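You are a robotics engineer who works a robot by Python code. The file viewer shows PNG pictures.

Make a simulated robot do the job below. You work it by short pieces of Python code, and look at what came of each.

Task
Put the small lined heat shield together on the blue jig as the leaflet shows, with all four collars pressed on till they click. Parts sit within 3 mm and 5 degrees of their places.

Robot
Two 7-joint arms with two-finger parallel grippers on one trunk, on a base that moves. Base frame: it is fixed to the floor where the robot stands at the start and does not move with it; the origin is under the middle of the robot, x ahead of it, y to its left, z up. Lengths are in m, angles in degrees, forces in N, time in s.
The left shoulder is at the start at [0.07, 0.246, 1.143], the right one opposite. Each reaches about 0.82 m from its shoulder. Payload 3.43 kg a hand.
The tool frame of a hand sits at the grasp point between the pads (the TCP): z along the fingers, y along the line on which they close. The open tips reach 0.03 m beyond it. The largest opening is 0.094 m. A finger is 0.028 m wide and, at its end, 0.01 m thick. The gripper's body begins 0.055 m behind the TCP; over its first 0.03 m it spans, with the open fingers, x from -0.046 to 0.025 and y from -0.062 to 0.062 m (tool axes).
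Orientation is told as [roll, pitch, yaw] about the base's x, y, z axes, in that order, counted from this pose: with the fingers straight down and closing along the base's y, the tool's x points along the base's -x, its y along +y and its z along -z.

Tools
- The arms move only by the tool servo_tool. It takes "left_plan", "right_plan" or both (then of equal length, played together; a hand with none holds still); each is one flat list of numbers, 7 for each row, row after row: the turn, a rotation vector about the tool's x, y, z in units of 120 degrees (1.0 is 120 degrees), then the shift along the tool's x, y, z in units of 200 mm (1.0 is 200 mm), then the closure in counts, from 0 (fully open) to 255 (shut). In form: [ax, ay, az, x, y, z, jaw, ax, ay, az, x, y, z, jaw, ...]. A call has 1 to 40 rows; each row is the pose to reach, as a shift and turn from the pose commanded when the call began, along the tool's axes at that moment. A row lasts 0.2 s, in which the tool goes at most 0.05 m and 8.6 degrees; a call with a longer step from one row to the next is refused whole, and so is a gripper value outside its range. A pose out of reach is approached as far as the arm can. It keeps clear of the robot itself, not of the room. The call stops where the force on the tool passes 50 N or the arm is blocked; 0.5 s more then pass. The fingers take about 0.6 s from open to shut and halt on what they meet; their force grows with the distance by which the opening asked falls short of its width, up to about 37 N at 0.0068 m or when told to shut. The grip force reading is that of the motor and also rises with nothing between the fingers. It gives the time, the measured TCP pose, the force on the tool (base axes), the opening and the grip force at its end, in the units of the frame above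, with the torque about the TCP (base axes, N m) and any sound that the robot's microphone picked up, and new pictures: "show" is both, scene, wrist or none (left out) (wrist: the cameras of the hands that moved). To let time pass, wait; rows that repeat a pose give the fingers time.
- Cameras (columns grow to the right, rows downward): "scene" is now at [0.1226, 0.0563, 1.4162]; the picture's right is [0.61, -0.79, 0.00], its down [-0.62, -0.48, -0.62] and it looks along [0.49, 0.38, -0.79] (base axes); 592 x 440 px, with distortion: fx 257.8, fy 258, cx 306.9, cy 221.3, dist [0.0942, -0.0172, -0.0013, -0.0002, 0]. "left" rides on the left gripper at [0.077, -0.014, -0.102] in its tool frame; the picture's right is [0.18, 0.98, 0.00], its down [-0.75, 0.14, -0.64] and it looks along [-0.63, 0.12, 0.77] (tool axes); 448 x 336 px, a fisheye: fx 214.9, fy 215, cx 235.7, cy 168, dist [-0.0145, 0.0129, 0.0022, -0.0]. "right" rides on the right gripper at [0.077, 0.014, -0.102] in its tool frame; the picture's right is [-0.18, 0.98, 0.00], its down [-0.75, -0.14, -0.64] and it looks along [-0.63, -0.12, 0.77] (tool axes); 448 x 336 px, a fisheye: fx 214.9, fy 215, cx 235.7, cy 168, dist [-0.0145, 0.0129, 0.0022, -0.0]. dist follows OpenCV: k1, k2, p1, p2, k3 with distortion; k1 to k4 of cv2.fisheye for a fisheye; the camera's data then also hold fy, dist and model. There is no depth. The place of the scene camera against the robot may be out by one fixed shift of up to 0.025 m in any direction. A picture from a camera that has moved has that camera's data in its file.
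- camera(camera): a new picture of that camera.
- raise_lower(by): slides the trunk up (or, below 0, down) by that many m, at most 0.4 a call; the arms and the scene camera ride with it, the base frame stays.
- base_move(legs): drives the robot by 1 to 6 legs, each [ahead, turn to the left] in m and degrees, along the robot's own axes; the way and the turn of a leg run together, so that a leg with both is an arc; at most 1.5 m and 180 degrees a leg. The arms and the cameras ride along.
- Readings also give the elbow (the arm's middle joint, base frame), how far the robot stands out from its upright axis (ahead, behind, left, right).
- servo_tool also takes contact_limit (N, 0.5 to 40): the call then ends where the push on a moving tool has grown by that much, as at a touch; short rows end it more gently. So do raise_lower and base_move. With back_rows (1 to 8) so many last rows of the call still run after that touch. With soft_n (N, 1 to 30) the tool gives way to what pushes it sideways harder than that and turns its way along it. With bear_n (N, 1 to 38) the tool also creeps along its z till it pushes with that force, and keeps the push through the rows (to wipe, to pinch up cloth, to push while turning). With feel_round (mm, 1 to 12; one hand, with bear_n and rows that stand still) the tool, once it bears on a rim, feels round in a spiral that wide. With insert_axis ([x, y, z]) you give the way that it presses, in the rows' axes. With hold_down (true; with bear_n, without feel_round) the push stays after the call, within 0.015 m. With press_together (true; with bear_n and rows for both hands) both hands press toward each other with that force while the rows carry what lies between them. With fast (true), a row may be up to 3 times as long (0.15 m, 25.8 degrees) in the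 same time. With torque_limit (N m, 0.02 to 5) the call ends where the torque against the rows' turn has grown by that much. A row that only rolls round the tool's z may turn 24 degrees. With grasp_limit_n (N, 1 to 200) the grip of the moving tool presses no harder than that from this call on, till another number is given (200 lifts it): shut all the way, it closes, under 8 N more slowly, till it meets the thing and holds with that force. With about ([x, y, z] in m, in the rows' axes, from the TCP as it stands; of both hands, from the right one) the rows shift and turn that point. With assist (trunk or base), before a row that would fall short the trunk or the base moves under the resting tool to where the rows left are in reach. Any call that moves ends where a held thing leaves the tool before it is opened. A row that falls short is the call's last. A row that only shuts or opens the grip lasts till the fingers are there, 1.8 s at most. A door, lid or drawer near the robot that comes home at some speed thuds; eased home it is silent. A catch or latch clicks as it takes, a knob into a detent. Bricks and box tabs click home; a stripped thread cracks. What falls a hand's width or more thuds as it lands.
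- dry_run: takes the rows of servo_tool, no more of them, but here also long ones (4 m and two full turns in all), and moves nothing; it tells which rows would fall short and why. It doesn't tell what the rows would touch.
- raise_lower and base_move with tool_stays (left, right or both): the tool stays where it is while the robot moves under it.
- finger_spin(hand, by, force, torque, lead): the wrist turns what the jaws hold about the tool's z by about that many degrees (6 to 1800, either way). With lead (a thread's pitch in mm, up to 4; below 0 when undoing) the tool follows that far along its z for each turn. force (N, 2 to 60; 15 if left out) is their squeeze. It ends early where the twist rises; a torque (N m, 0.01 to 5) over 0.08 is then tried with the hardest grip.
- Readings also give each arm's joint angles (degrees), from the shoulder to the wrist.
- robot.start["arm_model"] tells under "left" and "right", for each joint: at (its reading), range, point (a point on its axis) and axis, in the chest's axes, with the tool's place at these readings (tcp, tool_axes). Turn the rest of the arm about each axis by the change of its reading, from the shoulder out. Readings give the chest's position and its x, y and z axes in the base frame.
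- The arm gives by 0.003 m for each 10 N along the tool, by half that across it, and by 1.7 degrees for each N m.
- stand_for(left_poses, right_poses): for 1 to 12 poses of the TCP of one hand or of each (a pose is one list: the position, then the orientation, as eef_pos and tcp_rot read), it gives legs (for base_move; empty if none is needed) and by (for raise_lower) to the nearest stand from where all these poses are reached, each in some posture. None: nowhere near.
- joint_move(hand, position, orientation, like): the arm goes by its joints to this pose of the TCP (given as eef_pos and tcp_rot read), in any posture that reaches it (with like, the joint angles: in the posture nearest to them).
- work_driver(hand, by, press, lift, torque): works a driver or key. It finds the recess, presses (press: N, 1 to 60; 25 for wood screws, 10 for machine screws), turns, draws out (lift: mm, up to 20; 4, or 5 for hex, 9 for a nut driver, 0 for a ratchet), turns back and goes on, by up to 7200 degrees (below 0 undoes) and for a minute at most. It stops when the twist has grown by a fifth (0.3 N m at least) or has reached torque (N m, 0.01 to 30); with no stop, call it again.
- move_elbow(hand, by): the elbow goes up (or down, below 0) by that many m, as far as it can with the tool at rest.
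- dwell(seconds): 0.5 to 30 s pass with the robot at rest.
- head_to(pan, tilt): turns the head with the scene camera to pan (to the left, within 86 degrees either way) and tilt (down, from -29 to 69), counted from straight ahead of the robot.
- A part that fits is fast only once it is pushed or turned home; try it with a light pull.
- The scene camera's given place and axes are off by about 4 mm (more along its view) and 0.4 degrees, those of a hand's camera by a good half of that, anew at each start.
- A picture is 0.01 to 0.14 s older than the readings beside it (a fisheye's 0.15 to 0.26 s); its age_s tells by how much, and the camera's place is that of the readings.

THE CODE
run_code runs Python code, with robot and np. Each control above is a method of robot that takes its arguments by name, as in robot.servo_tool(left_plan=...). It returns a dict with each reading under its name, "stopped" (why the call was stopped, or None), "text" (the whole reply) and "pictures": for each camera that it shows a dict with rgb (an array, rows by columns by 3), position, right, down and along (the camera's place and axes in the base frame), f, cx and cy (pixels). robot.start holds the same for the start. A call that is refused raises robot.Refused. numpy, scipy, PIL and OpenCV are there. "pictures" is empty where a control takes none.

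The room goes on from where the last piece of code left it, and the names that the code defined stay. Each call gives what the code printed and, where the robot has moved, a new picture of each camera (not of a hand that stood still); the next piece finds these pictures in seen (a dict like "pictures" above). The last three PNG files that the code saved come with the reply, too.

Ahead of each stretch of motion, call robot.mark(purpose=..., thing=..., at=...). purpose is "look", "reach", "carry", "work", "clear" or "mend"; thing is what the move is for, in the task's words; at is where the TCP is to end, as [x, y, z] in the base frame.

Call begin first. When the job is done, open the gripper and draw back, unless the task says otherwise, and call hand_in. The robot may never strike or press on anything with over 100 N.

Request:
begin()

```text
The code runs in /workdir/runs/start0.
time_s: 0.0
left_eef_pos: [0.337, 0.4792, 1.19]
left_tcp_rot: [0.0, 0.0, 0.0]
left_wrist_force: [-0.2, 0.2, 0.0]
left_wrist_torque: [-0.02, 0.03, -0.02]
left_opening: 0.0939
left_gripper_force: 0.1
left_joint angles: [169.6, -11.5, -52.4, 105.2, 43.4, -93.1, -27.2]
left_elbow: [0.1396, 0.2118, 1.4212]
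right_eef_pos: [0.3579, 0.0194, 1.1103]
right_tcp_rot: [0.1, 0.2, 0.0]
right_wrist_force: [0.8, 0.0, 0.4]
right_wrist_torque: [0.03, -0.01, -0.03]
right_opening: 0.0941
right_gripper_force: 0.1
right_joint angles: [122.4, 19.3, 86.8, 106.6, 87.1, 107.8, -128.3]
right_elbow: [0.3092, -0.3149, 1.2931]
trunk travel left (down, up): [-0.723, 0.117]
robot x, y, heading: [0.0018, -0.0005, 0.0]
stands out: [0.418, 0.272, 0.542, 0.368]
chest position: [0.0003, 0.0004, 1.143]
chest axes: [[1.0, 0.0, -0.0001], [0.0, 1.0, -0.0001], [0.0001, 0.0001, 1.0]]
head pan, tilt: [37.8, 51.7]
at 0 s; pictures: scene, right, left
```

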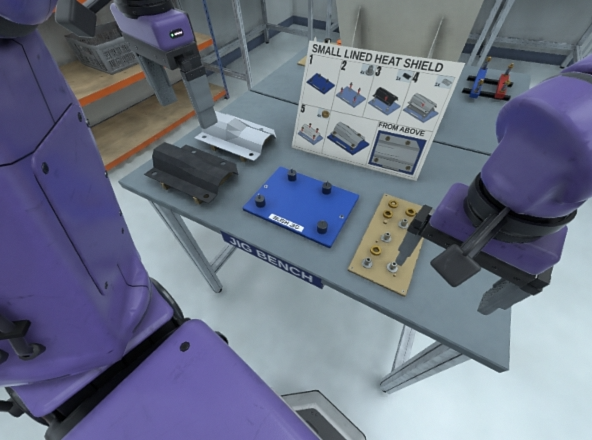

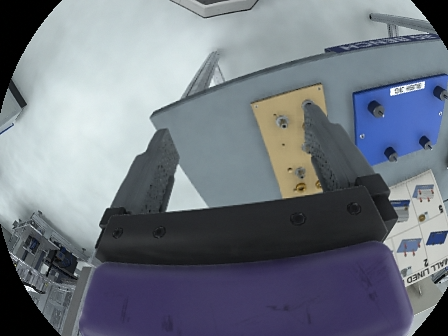

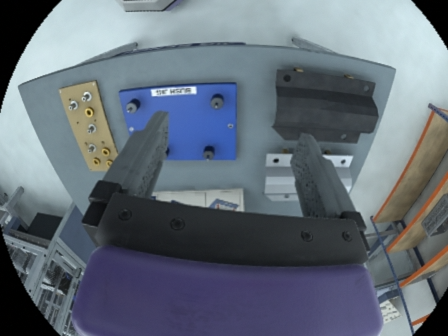

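```python
from PIL import Image
import cv2, os
print(robot.start.keys())
P=robot.start['pictures']
for k,v in P.items():
    print(k,{a:b for a,b in v.items() if a!='rgb'})
def crop(p,box,s,name):
    im=Image.fromarray(p['rgb']).crop(box)
    im=im.resize((int(im.width*s),int(im.height*s)),Image.BICUBIC); im.save(name); return im
crop(P['scene'],(285,35,465,185),7,'a.png')
crop(P['scene'],(130,100,450,310),4,'b.png')
print(os.getcwd())
print(robot.start['arm_model'])
```

```text
dict_keys(['stopped', 'text', 'time_s', 'left_eef_pos', 'left_tcp_rot', 'left_wrist_force', 'left_wrist_torque', 'left_opening', 'left_gripper_force', 'left_joint angles', 'left_elbow', 'right_eef_pos', 'right_tcp_rot', 'right_wrist_force', 'right_wrist_torque', 'right_opening', 'right_gripper_force', 'right_joint angles', 'right_elbow', 'trunk travel left (down, up)', 'robot x, y, heading', 'stands out', 'chest position', 'chest axes', 'head pan, tilt', 'pictures', 'arm_model'])
scene {'position': array([0.1226, 0.0563, 1.4162]), 'right': array([ 0.6133, -0.7899,  0.    ]), 'down': array([-0.6201, -0.4815, -0.6194]), 'along': array([ 0.4893,  0.3799, -0.7851]), 'f': 257.8, 'cx': 306.9, 'cy': 221.3, 'fy': 258.0, 'dist': array([ 0.0942, -0.0172, -0.0013, -0.0002,  0.    ]), 'model': 'radial', 'age_s': 0.038}
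right {'position': array([0.2811, 0.0323, 1.2134]), 'right': array([0.1863, 0.9825, 0.001 ]), 'down': array([ 0.7537, -0.1436,  0.6413]), 'along': array([ 0.6302, -0.1188, -0.7672]), 'f': 214.9, 'cx': 235.7, 'cy': 168.0, 'fy': 215.0, 'dist': array([-0.0145,  0.0129,  0.0022, -0.    ]), 'model': 'fisheye', 'age_s': 0.181}
left {'position': array([0.262 , 0.4651, 1.2917]), 'right': array([-1.836e-01,  9.830e-01,  7.000e-04]), 'down': array([0.7539, 0.1403, 0.6419]), 'along': array([ 0.6308,  0.1185, -0.7668]), 'f': 214.9, 'cx': 235.7, 'cy': 168.0, 'fy': 215.0, 'dist': array([-0.0145,  0.0129,  0.0022, -0.    ]), 'model': 'fisheye', 'age_s': 0.187}
/workdir/runs/start0
{'left': {'at': [169.6, -11.53, -52.39, 105.18, 43.44, -93.11, -27.22], 'range': [[-66.0, 170.0], [-23.0, 147.0], [-147.0, 147.0], [2.0, 144.0], [-164.0, 164.0], [-164.0, 164.0], [-172.0, 172.0]], 'point': [[0.0699, 0.177, 0.0001], [0.0699, 0.2462, 0.0001], [0.0852, 0.2288, 0.0838], [0.1397, 0.2113, 0.2805], [0.2097, 0.2974, 0.2861], [0.3372, 0.4797, 0.2388], [0.3372, 0.4797, 0.1838]], 'axis': [[0.0, -1.0, -0.0001], [-0.9836, 0.0, 0.1804], [-0.1768, 0.1999, -0.9637], [-0.7572, 0.598, 0.2629], [-0.5606, -0.8015, 0.2083], [0.3953, -0.7707, 0.4998], [-0.0007, -0.0009, 1.0]], 'slides': [False, False, False, False, False, False, False], 'tcp': [0.3373, 0.4798, 0.0488], 'tool_axes': [[-1.0, 0.0006, -0.0007], [0.0006, 1.0, 0.0009], [0.0007, 0.0009, -1.0]]}, 'right': {'at': [122.38, 19.29, 86.78, 106.61, 87.07, 107.75, -128.32], 'range': [[-66.0, 170.0], [-23.0, 147.0], [-147.0, 147.0], [2.0, 144.0], [-164.0, 164.0], [-164.0, 164.0], [-172.0, 172.0]], 'point': [[0.0699, -0.1772, 0.0001], [0.0699, -0.2464, 0.0001], [0.1391, -0.2751, 0.044], [0.3098, -0.3141, 0.1502], [0.3423, -0.2088, 0.1635], [0.3578, 0.0181, 0.1588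], [0.3577, 0.0182, 0.1038]], 'axis': [[0.0, -1.0, -0.0001], [0.5356, 0.0001, -0.8445], [0.7971, -0.3304, 0.5055], [-0.5191, 0.0529, 0.8531], [0.0679, 0.9975, -0.0206], [-0.6799, 0.5374, -0.499], [-0.0009, 0.001, -1.0]], 'slides': [False, False, False, False, False, False, False], 'tcp': [0.3576, 0.0183, -0.0312], 'tool_axes': [[-1.0, 0.0, 0.0009], [0.0, 1.0, 0.001], [-0.0009, 0.001, -1.0]]}}
at 0 s; pictures: a.png, b.png
```

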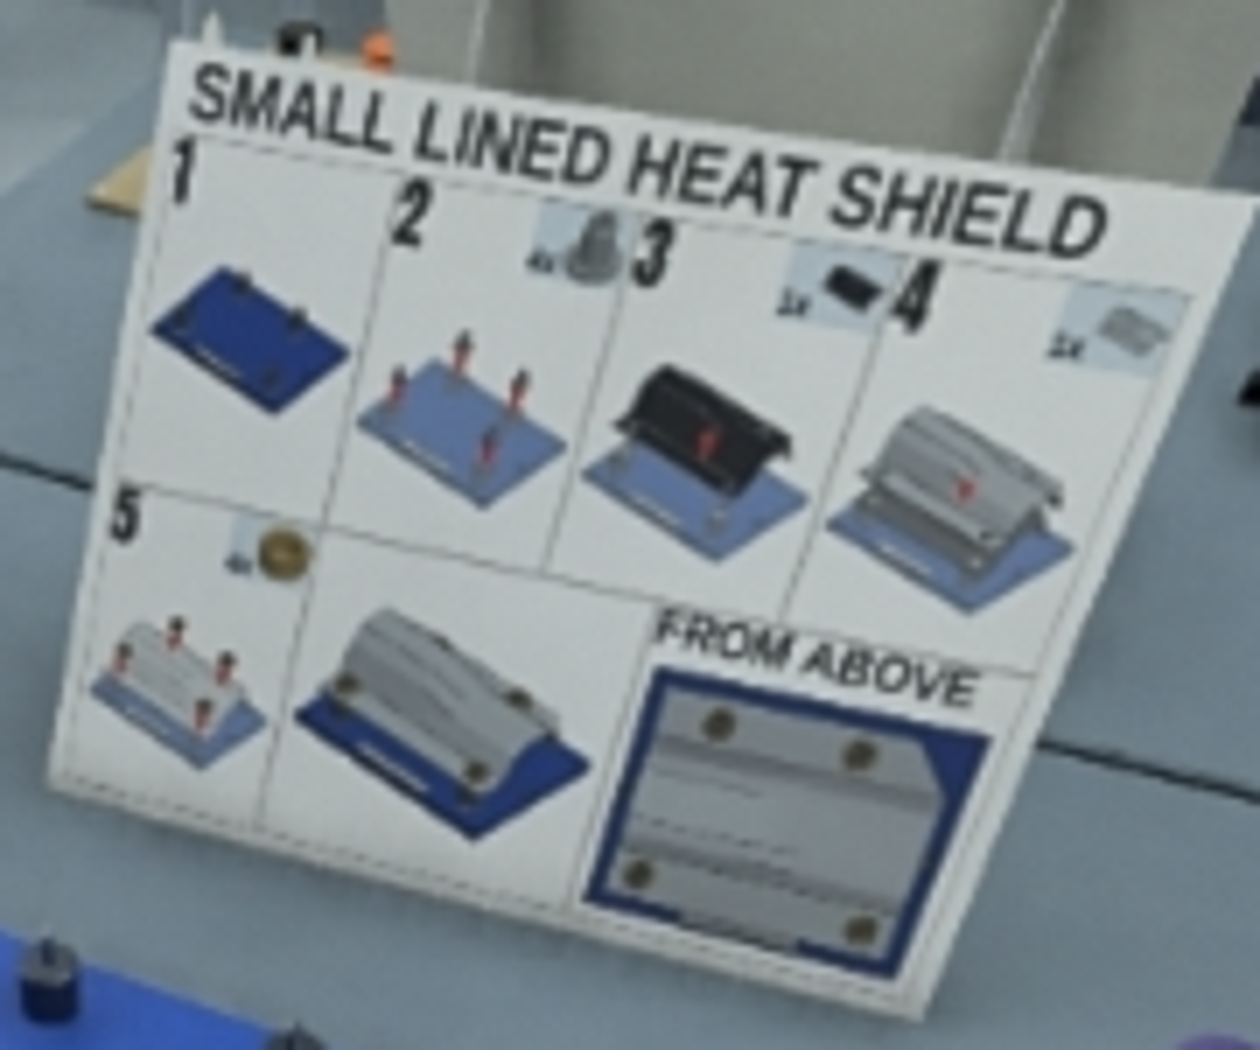

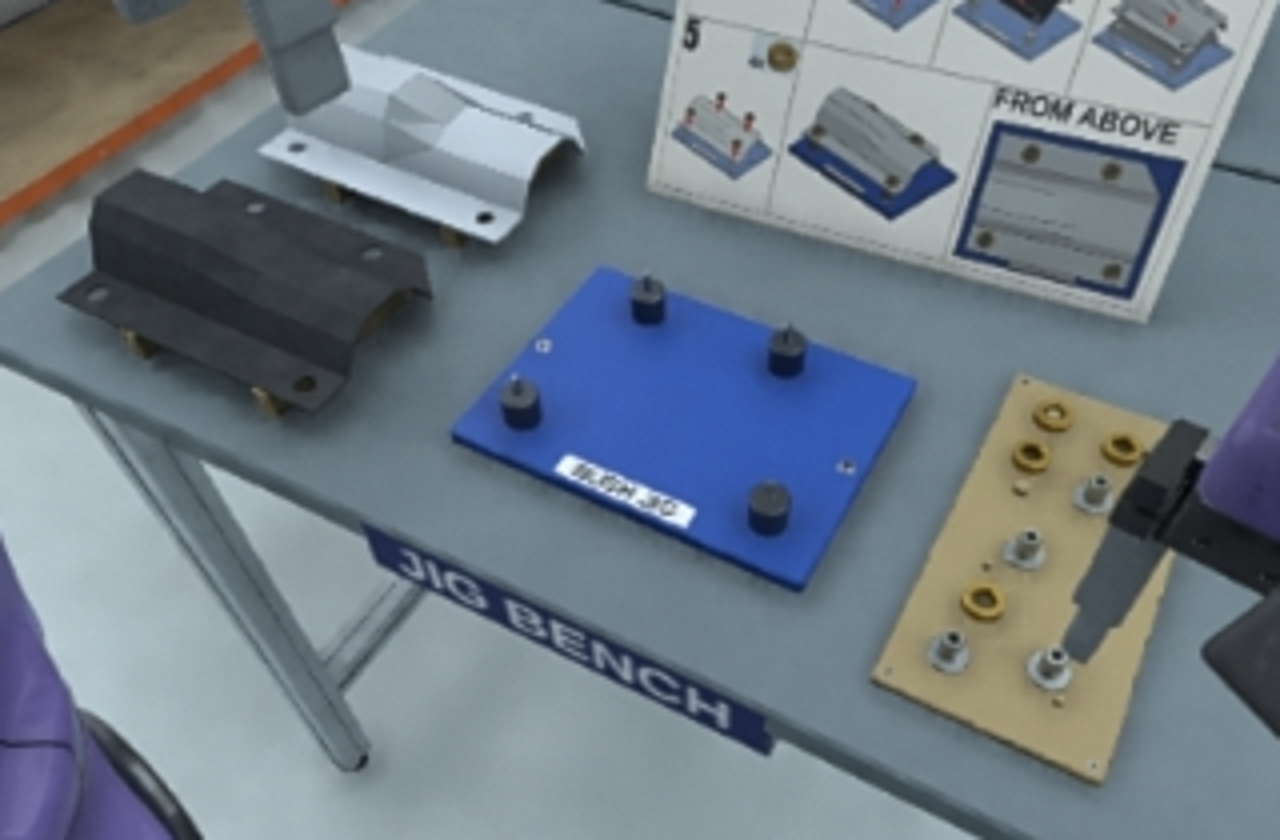

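```python
from scipy.spatial.transform import Rotation as Rot
from scipy.optimize import least_squares
np.set_printoptions(precision=4,suppress=True,linewidth=160)
def Kof(p): return np.array([[p['f'],0,p['cx']],[0,p['fy'],p['cy']],[0,0,1.]])
def Rof(p):
    R=np.array([p['right'],p['down'],p['along']],float)
    u,s,vt=np.linalg.svd(R); return u@vt
def proj(p,X):
    X=np.atleast_2d(np.array(X,float)); c=(X-p['position'])@Rof(p).T
    d=p['dist']
    if p['model']=='fisheye':
        r=np.hypot(c[:,0],c[:,1]); th=np.arctan2(r,c[:,2])
        td=th*(1+d[0]*th**2+d[1]*th**4+d[2]*th**6+d[3]*th**8)
        x=c[:,0]/np.maximum(r,1e-12)*td; y=c[:,1]/np.maximum(r,1e-12)*td
    else:
        a=c[:,0]/c[:,2]; b=c[:,1]/c[:,2]; r2=a*a+b*b
        k=1+d[0]*r2+d[1]*r2**2+d[4]*r2**3
        x=a*k+2*d[2]*a*b+d[3]*(r2+2*a*a); y=b*k+d[2]*(r2+2*b*b)+2*d[3]*a*b
    return np.stack([p['f']*x+p['cx'],p['fy']*y+p['cy']],1)
def ray(p,uv):
    uv=np.array(uv,float).reshape(-1,1,2)
    if p['model']=='fisheye': n=cv2.fisheye.undistortPoints(uv,Kof(p),np.array(p['dist'],float))
    else: n=cv2.undistortPointsIter(uv,Kof(p),np.array(p['dist'],float),None,None,(3,100,1e-10)) if hasattr(cv2,'undistortPointsIter') else cv2.undistortPoints(uv,Kof(p),np.array(p['dist'],float))
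    n=n.reshape(-1,2); d=np.c_[n,np.ones(len(n))]@Rof(p)
    return d/np.linalg.norm(d,axis=1,keepdims=True)
def onz(p,uv,z):
    d=ray(p,uv); t=(z-p['position'][2])/d[:,2]; return (p['position']+d*t[:,None]).squeeze()
def tri(obs):
    A=np.zeros((3,3)); b=np.zeros(3)
    for p,uv in obs:
        d=ray(p,uv)[0]; M=np.eye(3)-np.outer(d,d); A+=M; b+=M@p['position']
    X=np.linalg.solve(A,b)
    return X,[ (proj(p,X)[0]-uv).round(1) for p,uv in obs]
def avg(cam,n=8):
    ps=[robot.camera(camera=cam)['pictures'][cam] for i in range(n)]
    p=dict(ps[-1]); p['rgbf']=np.mean([q['rgb'].astype(np.float32) for q in ps],0); p['rgb']=p['rgbf'].round().astype(np.uint8)
    p['sd']=np.std([q['rgb'].astype(np.float32) for q in ps],0).mean()
    return p
from PIL import ImageDraw
def zoom(p,box,s,name,pts=None,step=10,gain=1.0,lines=None):
    a=p['rgb'] if gain==1 else (255*(p['rgb']/255.)**(1/gain)).astype(np.uint8)
    im=Image.fromarray(a).crop(box); im=im.resize((int(im.width*s),int(im.height*s)),Image.BICUBIC)
    d=ImageDraw.Draw(im)
    f=lambda u,v:((u-box[0]+.5)*s,(v-box[1]+.5)*s)
    for u in range((box[0]//step+1)*step,box[2],step):
        x=f(u,0)[0]; d.line([x,0,x,8],fill='yellow'); d.text((x+2,8),str(u),fill='yellow')
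    for v in range((box[1]//step+1)*step,box[3],step):
        y=f(0,v)[1]; d.line([0,y,8,y],fill='yellow'); d.text((10,y-5),str(v),fill='yellow')
    if pts is not None:
        for u,v in pts:
            x,y=f(u,v); d.ellipse([x-1.5,y-1.5,x+1.5,y+1.5],fill='red')
    if lines is not None:
        for L in lines: d.line([f(u,v) for u,v in L],fill='red')
    if name: im.save(name)
    return im
S0=avg('scene'); L0=avg('left'); R0=avg('right')
print(S0['sd'],L0['sd'],R0['sd'])
r=robot.camera(camera='scene'); print(r['text'])
zoom(L0,(50,70,250,190),6,'a.png'); zoom(L0,(240,50,400,210),6,'b.png'); zoom(R0,(240,60,448,210),6,'c.png')
```

```text
0.7122737 3.8855362 7.7061334
taken
at 0 s; pictures: a.png, b.png, c.png
```

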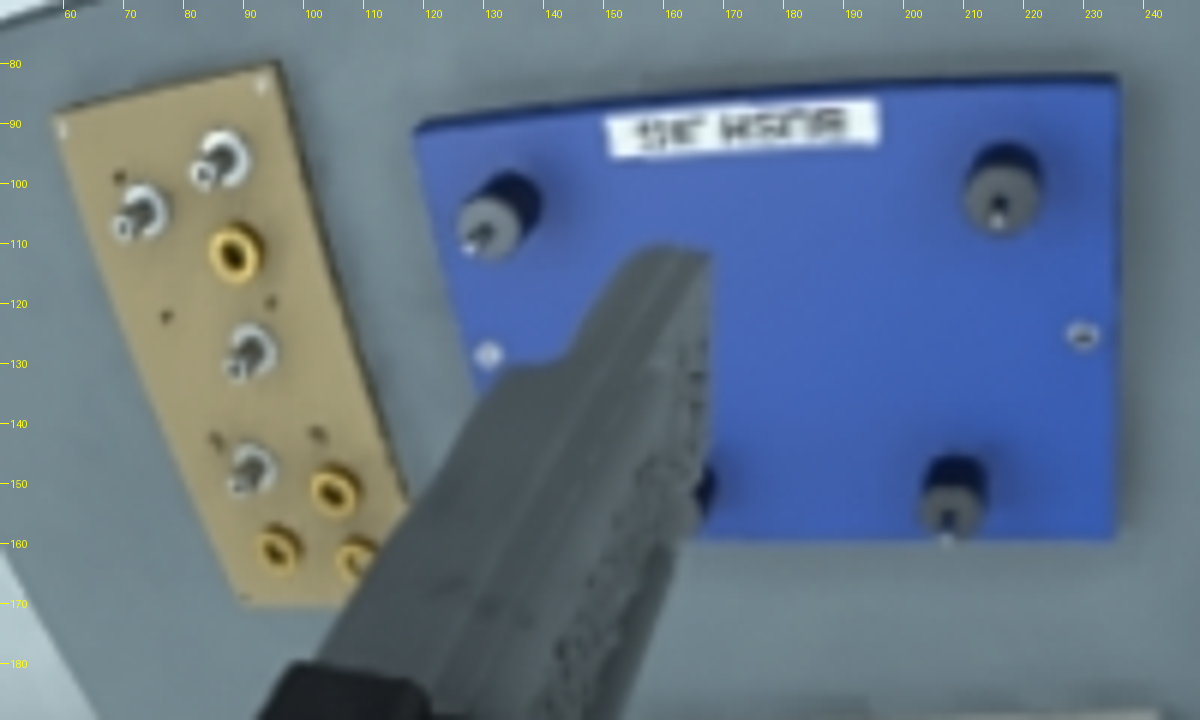

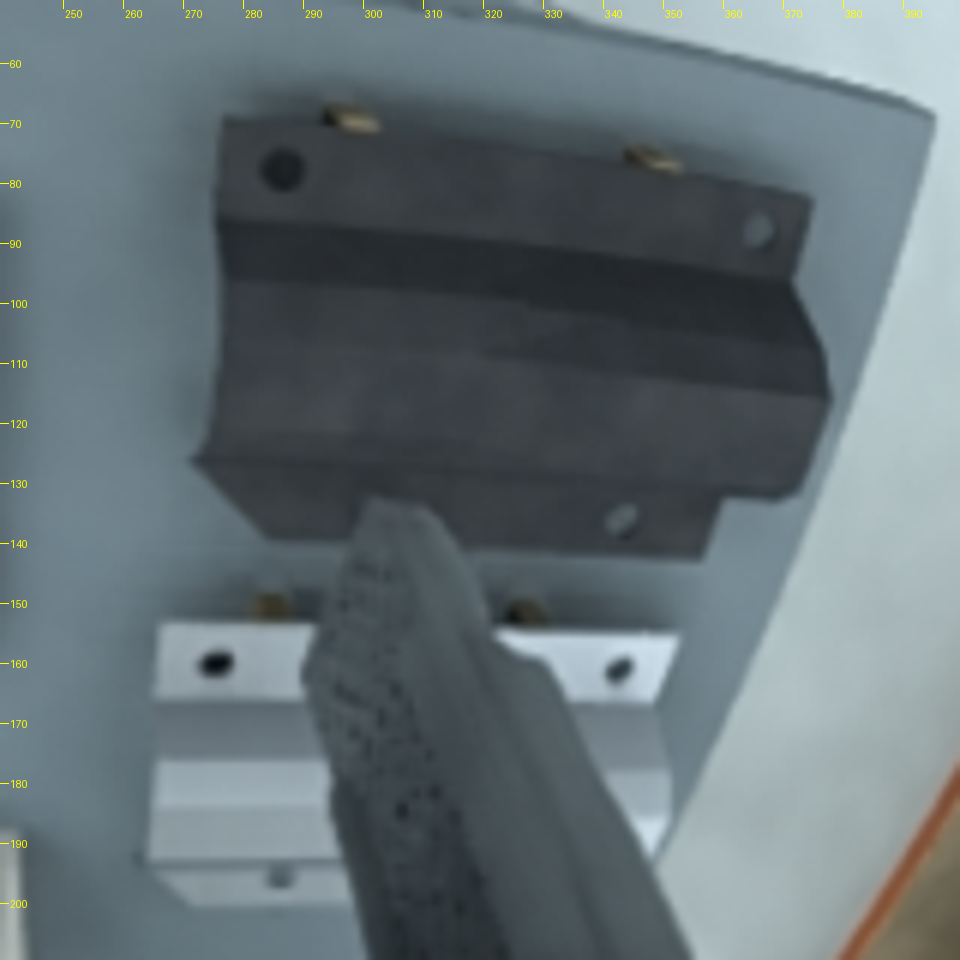

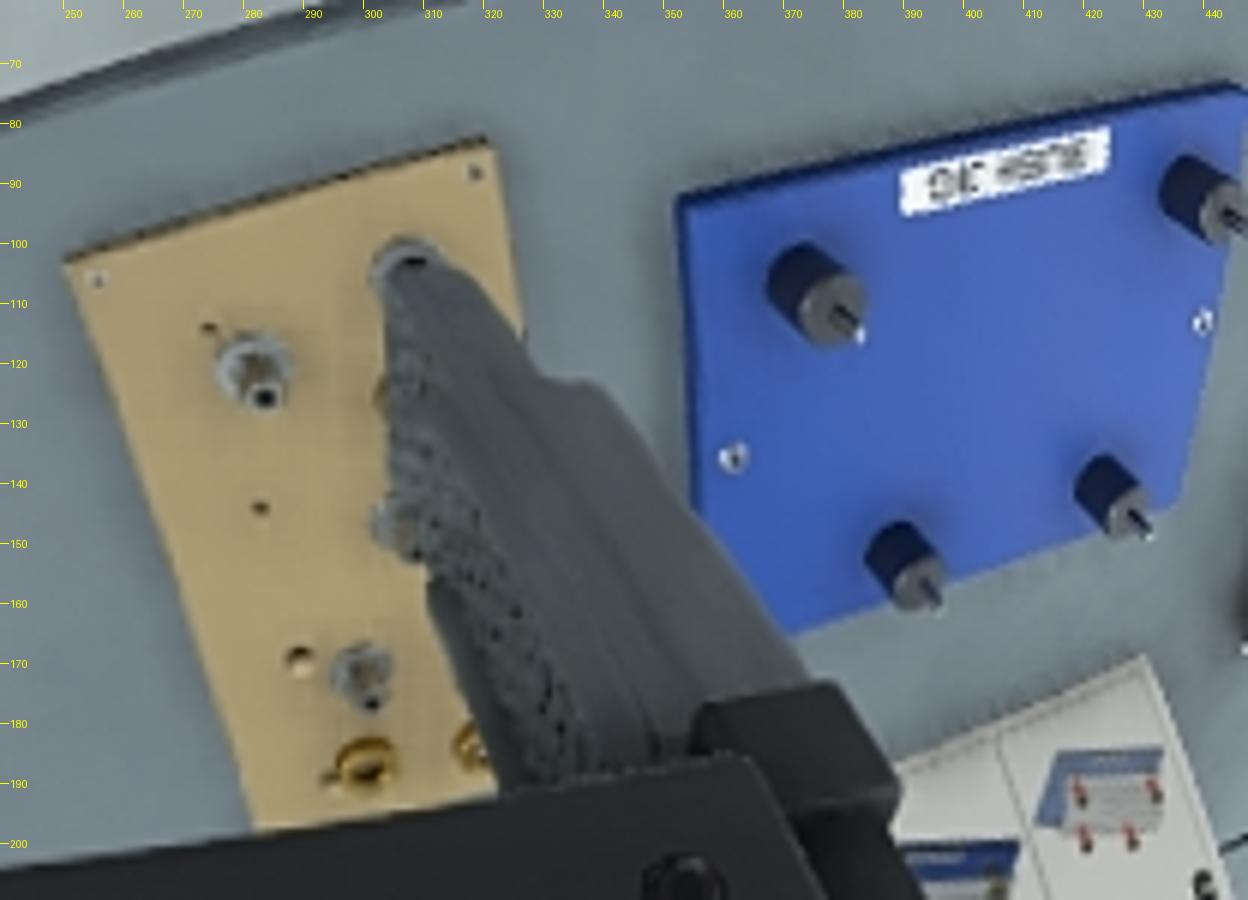

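```python
zoom(S0,(235,155,365,255),10,'a.png'); zoom(S0,(340,185,430,300),10,'b.png'); zoom(S0,(135,100,285,210),9,'c.png',gain=1.3)
```

```text
at 0 s; pictures: a.png, b.png, c.png
```

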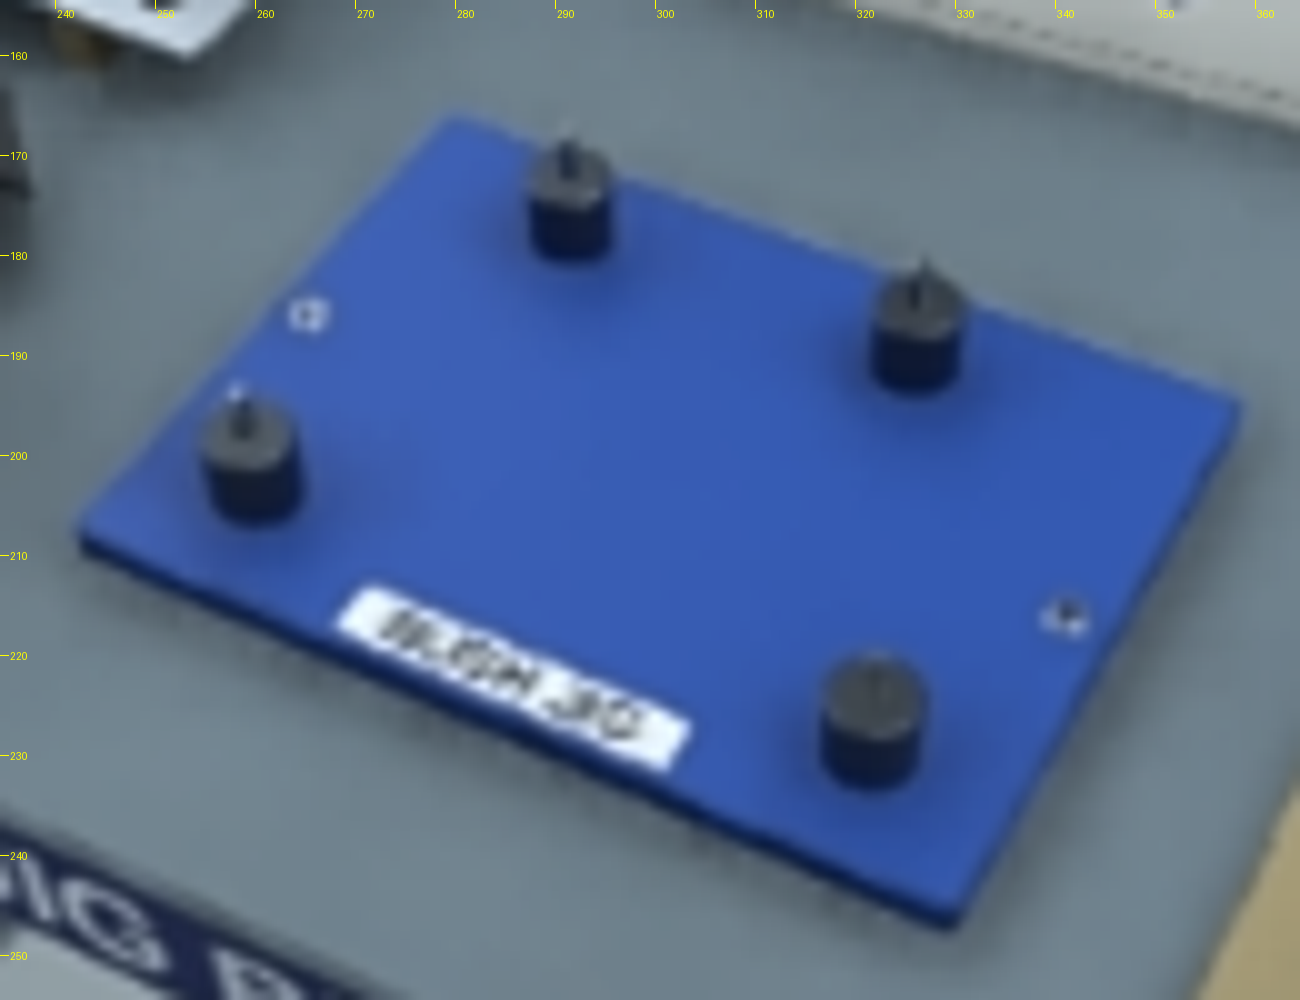

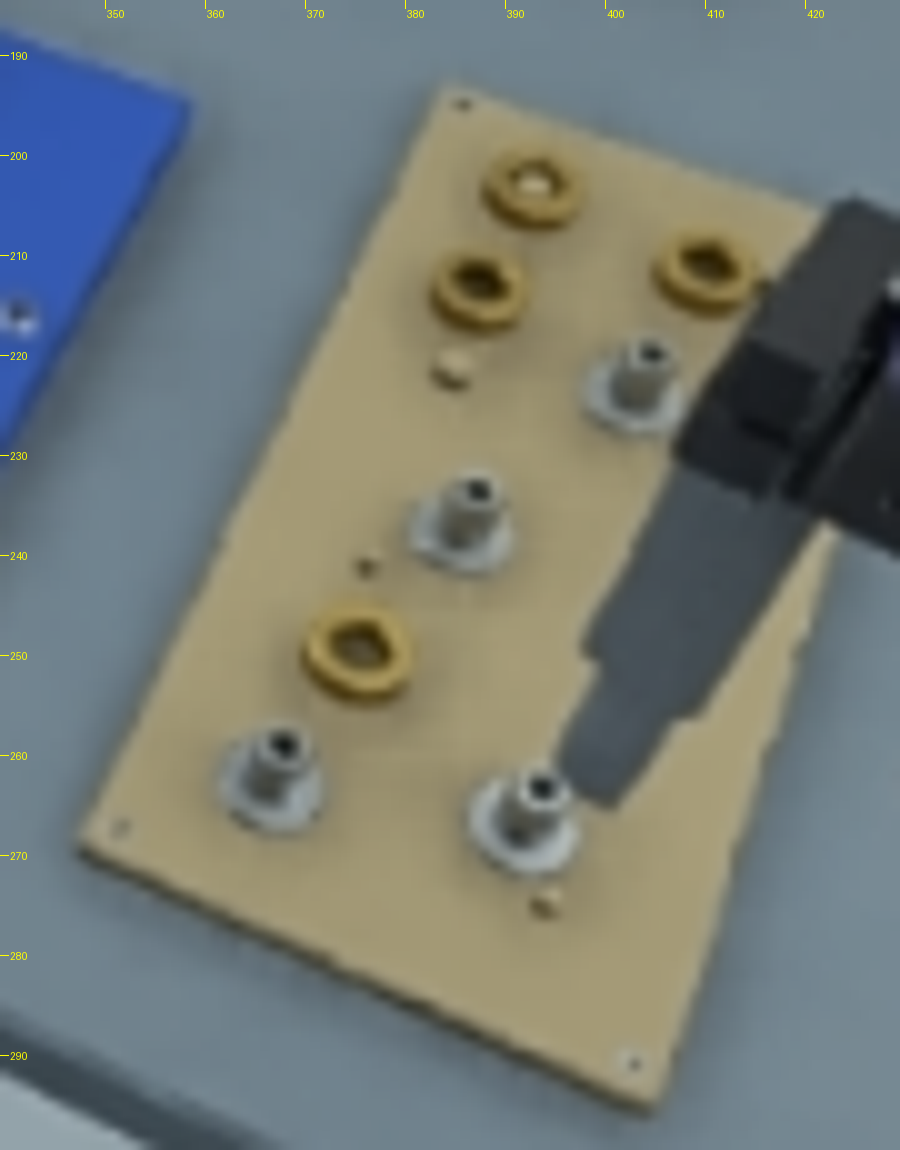

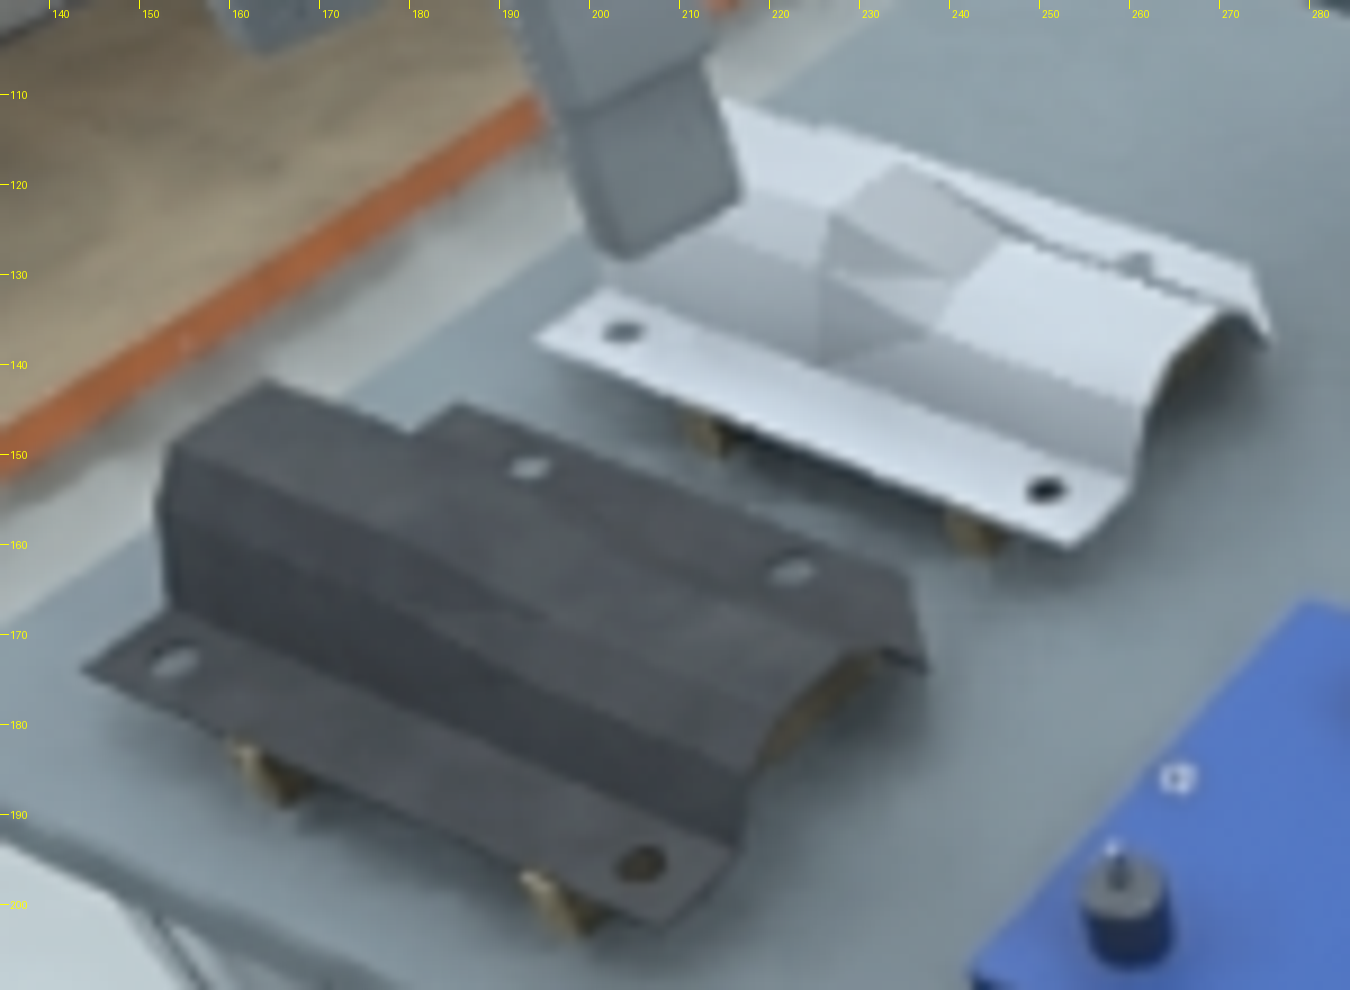

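```python
def Z(box,s,d): return {k:np.array([box[0]+x/s-.5,box[1]+y/s-.5]) for k,(x,y) in d.items()}
oS={**Z((235,155),10,dict(jNL=(76,526),jNR=(952,912),jFL=(452,113),jFR=(1243,400),sL=(308,314),sR=(1065,616),pNL=(249,434),pNR=(875,697),pFL=(570,177),pFR=(919,304),lbNL=(335,622),lbFL=(368,585),lbFR=(692,722),lbNR=(667,771),tipNL=(237,391))),
 **Z((340,185),10,dict(tNL=(120,828),tNR=(633,1062),bA=(283,745),bB=(541,788),bC=(478,490),bD=(652,354),c1=(358,647),c2=(480,286),c3=(533,186),c4=(706,265))),
 **Z((135,100),9,dict(LhNL=(175,662),LhNR=(641,864),LhFL=(530,467),LcNL=(80,670),LcNR=(660,928),LcFL=(460,402),LcFR=(905,572),LcR2=(930,670),ShNL=(623,331),ShNR=(1046,490),ShFR=(1136,264),ScNL=(533,338),ScNR=(1072,548),ScFR=(1252,265),ScR2=(1273,340),LfNL=(170,606),LfNR=(742,852),SfNL=(608,287),SfNR=(1132,487)))}
oL={**Z((50,70),6,dict(jNL=(1116,86),jNR=(416,133),jFL=(1116,541),sL=(1082,336),sR=(488,355),pNL=(1001,200),pNR=(490,228),pFL=(951,512),lbNL=(877,99),lbFL=(879,143),lbFR=(612,157),lbNR=(605,115),tipNL=(998,220),tipNR=(469,248),tipFL=(948,541),tNL=(262,85),tNR=(63,130),bA=(204,174),bB=(124,227),bC=(236,370),bD=(240,484),c1=(234,255),c2=(333,494),c4=(277,552),c3=(357,560))),
 **Z((240,50),6,dict(LhNL=(759,230),LhNR=(283,171),LhFL=(622,521),LcNL=(814,200),LcNR=(223,116),LcFL=(704,561),LcFR=(268,540),LcR2=(190,460),ShNL=(619,671),ShNR=(216,664),ShFR=(280,879),ScNL=(681,635),ScNR=(160,623),ScFR=(192,906),ScR2=(143,864),LfNL=(792,282),LfNR=(217,217),SfNL=(655,703),SfNR=(154,698)))}
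oR=Z((240,60),6,dict(jNR=(686,207),jFL=(1180,505),sL=(1203,322),sR=(734,457),pNR=(833,313),pNL=(1225,212),pFL=(1127,513),pFR=(920,585),lbNR=(901,173),lbFR=(903,215),lbFL=(1108,167),lbNL=(1108,127),tipNR=(860,336),tipFL=(1148,535),tNL=(475,173),tNR=(97,280),bB=(265,398),bD=(372,704),c4=(367,768)))
def adj(p,x):
    q=dict(p); R=Rof(p); R2=Rot.from_rotvec(x[3:6]).as_matrix()@R
    q['position']=p['position']+R.T@x[:3]; q['right'],q['down'],q['along']=R2; return q
views=[('s',S0,oS),('l',L0,oL),('r',R0,oR)]
def bundle(views,verbose=True,sig=0.4):
    names=sorted({k for _,_,o in views for k in o if sum(k in o2 for _,_,o2 in views)>1})
    X0=np.array([tri([(p,o[k]) for _,p,o in views if k in o])[0] for k in names])
    ci={'s':0,'l':1,'r':2}
    pri=np.r_[[.015]*3,[.007]*3,[.0025]*3,[.004]*3,[.0025]*3,[.004]*3]
    def f(x):
        C=x[:18].reshape(3,6); X=dict(zip(names,x[18:].reshape(-1,3))); r=[x[:18]/pri]
        for c,p,o in views:
            ks=[k for k in o if k in X]
            r.append(((proj(adj(p,C[ci[c]]),[X[k] for k in ks])-[o[k] for k in ks])/sig).ravel())
        return np.concatenate(r)
    s=least_squares(f,np.r_[np.zeros(18),X0.ravel()],loss='soft_l1',x_scale=0.001)
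    C=dict(zip('slr',s.x[:18].reshape(3,6))); X=dict(zip(names,s.x[18:].reshape(-1,3)))
    if verbose:
        print(C)
        for k in names: print(k,X[k],[ (c,(proj(adj(p,C[c]),X[k])[0]-o[k]).round(1).tolist()) for c,p,o in views if k in o])
    return C,X
C,X=bundle(views)
```

```text
{'s': array([-0.0006,  0.0021,  0.0139,  0.0046, -0.0013, -0.0008]), 'l': array([ 0.0002, -0.0008, -0.0033, -0.001 ,  0.0001, -0.0063]), 'r': array([0.0004, 0.0009, 0.0023, 0.0025, 0.0006, 0.0022])}
LcFL [0.4642 0.8233 0.8759] [('s', [0.0, -0.0]), ('l', [0.0, -0.0])]
LcFR [0.493  0.6219 0.8839] [('s', [-0.1, 0.1]), ('l', [-0.0, 0.1])]
LcNL [0.3002 0.7926 0.8785] [('s', [0.1, -0.1]), ('l', [0.1, -0.1])]
LcNR [0.3392 0.562  0.8794] [('s', [0.1, -0.1]), ('l', [0.0, -0.1])]
LcR2 [0.4676 0.5842 0.8792] [('s', [-0.0, 0.0]), ('l', [-0.0, 0.0])]
LfNL [0.3344 0.7971 0.8798] [('s', [-0.0, 0.0]), ('l', [-0.0, 0.0])]
LfNR [0.3751 0.5694 0.8775] [('s', [-0.1, 0.1]), ('l', [-0.1, 0.1])]
LhFL [0.4543 0.7707 0.8784] [('s', [-0.0, 0.0]), ('l', [-0.0, 0.0])]
LhNL [0.32   0.7728 0.8792] [('s', [0.0, -0.0]), ('l', [0.0, -0.0])]
LhNR [0.3526 0.5863 0.8804] [('s', [0.2, -0.1]), ('l', [0.1, -0.1])]
ScFR [0.7028 0.6539 0.881 ] [('s', [-0.1, 0.3]), ('l', [-0.0, 0.3])]
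ScNL [0.5015 0.8292 0.8797] [('s', [-0.1, 0.1]), ('l', [-0.1, 0.2])]
ScNR [0.5421 0.5926 0.8785] [('s', [0.0, -0.1]), ('l', [0.0, -0.1])]
ScR2 [0.6817 0.6238 0.8744] [('s', [0.2, -0.3]), ('l', [0.0, -0.3])]
SfNL [0.5428 0.8399 0.8758] [('s', [-0.1, 0.1]), ('l', [-0.1, 0.1])]
SfNR [0.5805 0.6007 0.8776] [('s', [0.1, -0.1]), ('l', [0.0, -0.1])]
ShFR [0.6781 0.6919 0.8795] [('s', [-0.0, 0.0]), ('l', [-0.0, 0.0])]
ShNL [0.5246 0.8052 0.8818] [('s', [0.0, -0.0]), ('l', [0.0, -0.0])]
ShNR [0.5576 0.6208 0.8795] [('s', [-0.1, 0.1]), ('l', [-0.0, 0.1])]
bA [0.452  0.1336 0.8778] [('s', [0.0, -0.0]), ('l', [0.0, -0.0])]
bB [0.4781 0.0826 0.8778] [('s', [-0.0, -0.1]), ('l', [-0.0, 0.1]), ('r', [-0.1, -0.1])]
bC [0.5446 0.1316 0.8781] [('s', [0.0, -0.0]), ('l', [0.0, -0.0])]
bD [0.6101 0.1164 0.8777] [('s', [0.0, 0.2]), ('l', [-0.1, 0.5]), ('r', [0.1, -0.2])]
c1 [0.4939 0.1343 0.8668] [('s', [0.1, -0.1]), ('l', [0.0, -0.1])]
c2 [0.6152 0.1637 0.8668] [('s', [0.1, -0.1]), ('l', [0.0, -0.1])]
c3 [0.6548 0.1687 0.8673] [('s', [-0.1, 0.2]), ('l', [-0.0, 0.2])]
c4 [0.6586 0.1191 0.865 ] [('s', [0.2, 0.3]), ('l', [0.1, -0.1]), ('r', [0.3, 0.2])]
jFL [0.5852 0.5253 0.8644] [('s', [-0.3, -0.2]), ('l', [-0.1, 0.1]), ('r', [-0.3, -0.2])]
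jNL [0.3912 0.4904 0.8646] [('s', [0.0, -0.0]), ('l', [0.0, -0.0])]
jNR [0.4374 0.2285 0.8605] [('s', [0.1, 0.1]), ('l', [0.0, -0.4]), ('r', [0.1, 0.4])]
lbFL [0.4238 0.4122 0.8662] [('s', [-0.1, -0.1]), ('l', [0.0, -0.2]), ('r', [-0.1, 0.2])]
lbFR [0.4405 0.3134 0.8665] [('s', [-0.0, 0.2]), ('l', [-0.0, 0.1]), ('r', [0.1, 0.0])]
lbNL [0.4084 0.4098 0.8652] [('s', [0.0, 0.4]), ('l', [0.0, 0.1]), ('r', [0.1, 0.1])]
lbNR [0.4251 0.3101 0.8656] [('s', [-0.2, -0.1]), ('l', [-0.1, 0.3]), ('r', [-0.1, -0.2])]
pFL [0.564  0.4559 0.8889] [('s', [0.1, 0.1]), ('l', [-0.0, 0.2]), ('r', [0.1, -0.2])]
pFR [0.5855 0.3446 0.8875] [('s', [0.0, -0.1]), ('r', [-0.0, -0.1])]
pNL [0.4297 0.4581 0.8905] [('s', [-0.2, -0.1]), ('l', [-0.1, 0.1]), ('r', [-0.1, -0.0])]
pNR [0.463  0.2721 0.8886] [('s', [0.0, -0.2]), ('l', [-0.0, 0.1]), ('r', [-0.1, -0.3])]
sL [0.4896 0.4954 0.8668] [('s', [0.1, 0.0]), ('l', [0.0, -0.0]), ('r', [0.1, -0.0])]
sR [0.5308 0.2562 0.8663] [('s', [0.2, -0.0]), ('l', [0.1, -0.3]), ('r', [0.1, 0.1])]
tNL [0.4208 0.1555 0.859 ] [('s', [-0.1, -0.1]), ('l', [-0.0, 0.0]), ('r', [-0.1, -0.0])]
tNR [0.441  0.0382 0.8587] [('s', [-0.1, -0.0]), ('l', [-0.0, -0.1]), ('r', [-0.1, 0.1])]
tipFL [0.5654 0.4564 0.9039] [('l', [0.0, -0.2]), ('r', [0.0, 0.2])]
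tipNL [0.43   0.4585 0.9065] [('s', [0.0, -0.0]), ('l', [0.0, -0.0])]
tipNR [0.4624 0.2715 0.9063] [('l', [-0.0, 0.0]), ('r', [-0.0, -0.0])]
at 0 s; pictures: none, as the robot has not moved
```

```python
Sa,La,Ra=adj(S0,C['s']),adj(L0,C['l']),adj(R0,C['r'])
a=Z((135,100),9,dict(l1=(153,505),l2=(170,443),l3=(265,378),r1=(748,782),r2=(775,705),r3=(848,655),s1=(1144,412),s2=(1171,352),s3=(1226,311)))
b=Z((240,50),6,dict(l1=(820,342),l2=(832,399),l3=(808,472),r1=(222,280),r2=(219,340),r3=(214,415),s1=(156,761),s2=(152,808),s3=(147,858)))
for k in a: print(k,tri([(Sa,a[k]),(La,b[k])]))
print('table',onz(Sa,[(119,181),(509,368),(248,91)],0.855))
print('legs floor',onz(Sa,[(219,291),(383,390)],0.0))
print('leaflet foot',onz(Sa,[(292,147),(416,180)],0.855))
print('base front',onz(Sa,[(318,391),(365,435),(282,396)],0.25))
lp=[[0.60,0.745,0.93,0,0,10],[0.60,0.745,1.03,0,0,10],[0.40,0.71,0.93,0,0,10],[0.505,0.395,0.94,0,0,10]]
rp=[[0.564,0.456,0.92,0,0,10],[0.564,0.456,1.0,0,0,10],[0.43,0.458,0.92,0,0,10],[0.659,0.119,0.89,0,0,10],[0.478,0.083,0.89,0,0,10]]
r=robot.stand_for(left_poses=lp,right_poses=rp); print(r['text'])
r=robot.stand_for(left_poses=lp+rp); print(r['text'])
zoom(S0,(0,0,592,440),2,'a.png',step=50); zoom(L0,(0,0,448,336),3,'b.png',step=50); zoom(S0,(290,45,460,180),8,'c.png',gain=1.2)
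```

```text
l1 (array([0.3447, 0.7914, 0.9169]), [array([ 0., -0.]), array([ 0., -0.])])
l2 (array([0.3615, 0.8009, 0.9261]), [array([-0.1,  0. ]), array([-0.1,  0.1])])
l3 (array([0.3938, 0.8009, 0.9314]), [array([-1.4,  0.5]), array([-1. ,  1.3])])
r1 (array([0.3888, 0.5721, 0.8969]), [array([ 0.5, -0.4]), array([ 0.3, -0.7])])
r2 (array([0.4038, 0.571 , 0.917 ]), [array([ 0.1, -0. ]), array([ 0. , -0.1])])
r3 (array([0.4356, 0.5788, 0.9092]), [array([-0.4,  0.3]), array([-0.3,  0.6])])
s1 (array([0.594 , 0.6028, 0.9009]), [array([ 0.2, -0.3]), array([ 0.1, -0.4])])
s2 (array([0.6104, 0.6038, 0.914 ]), [array([-0.1,  0.1]), array([-0. ,  0.2])])
s3 (array([0.6471, 0.6125, 0.9072]), [array([-0.1,  0.2]), array([-0. ,  0.3])])
table [[ 0.2481  0.8496  0.855 ]
 [ 0.425  -0.167   0.855 ]
 [ 0.8707  0.9539  0.855 ]]
legs floor [[ 0.299   0.8184  0.    ]
 [ 0.4489 -0.1204  0.    ]]
leaflet foot [[0.6927 0.563  0.855 ]
 [0.7947 0.1594 0.855 ]]
base front [[ 0.2414  0.0966  0.25  ]
 [ 0.2437 -0.0956  0.25  ]
 [ 0.1499  0.1915  0.25  ]]
legs: [[0.0, 63.4], [0.3354, 0.0], [0.0, -63.4]]
by: 0.1
legs: [[0.0, 45.0], [0.2121, 0.0], [0.0, -45.0]]
by: 0.1
at 0 s; pictures: scene, a.png, b.png, c.png
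```

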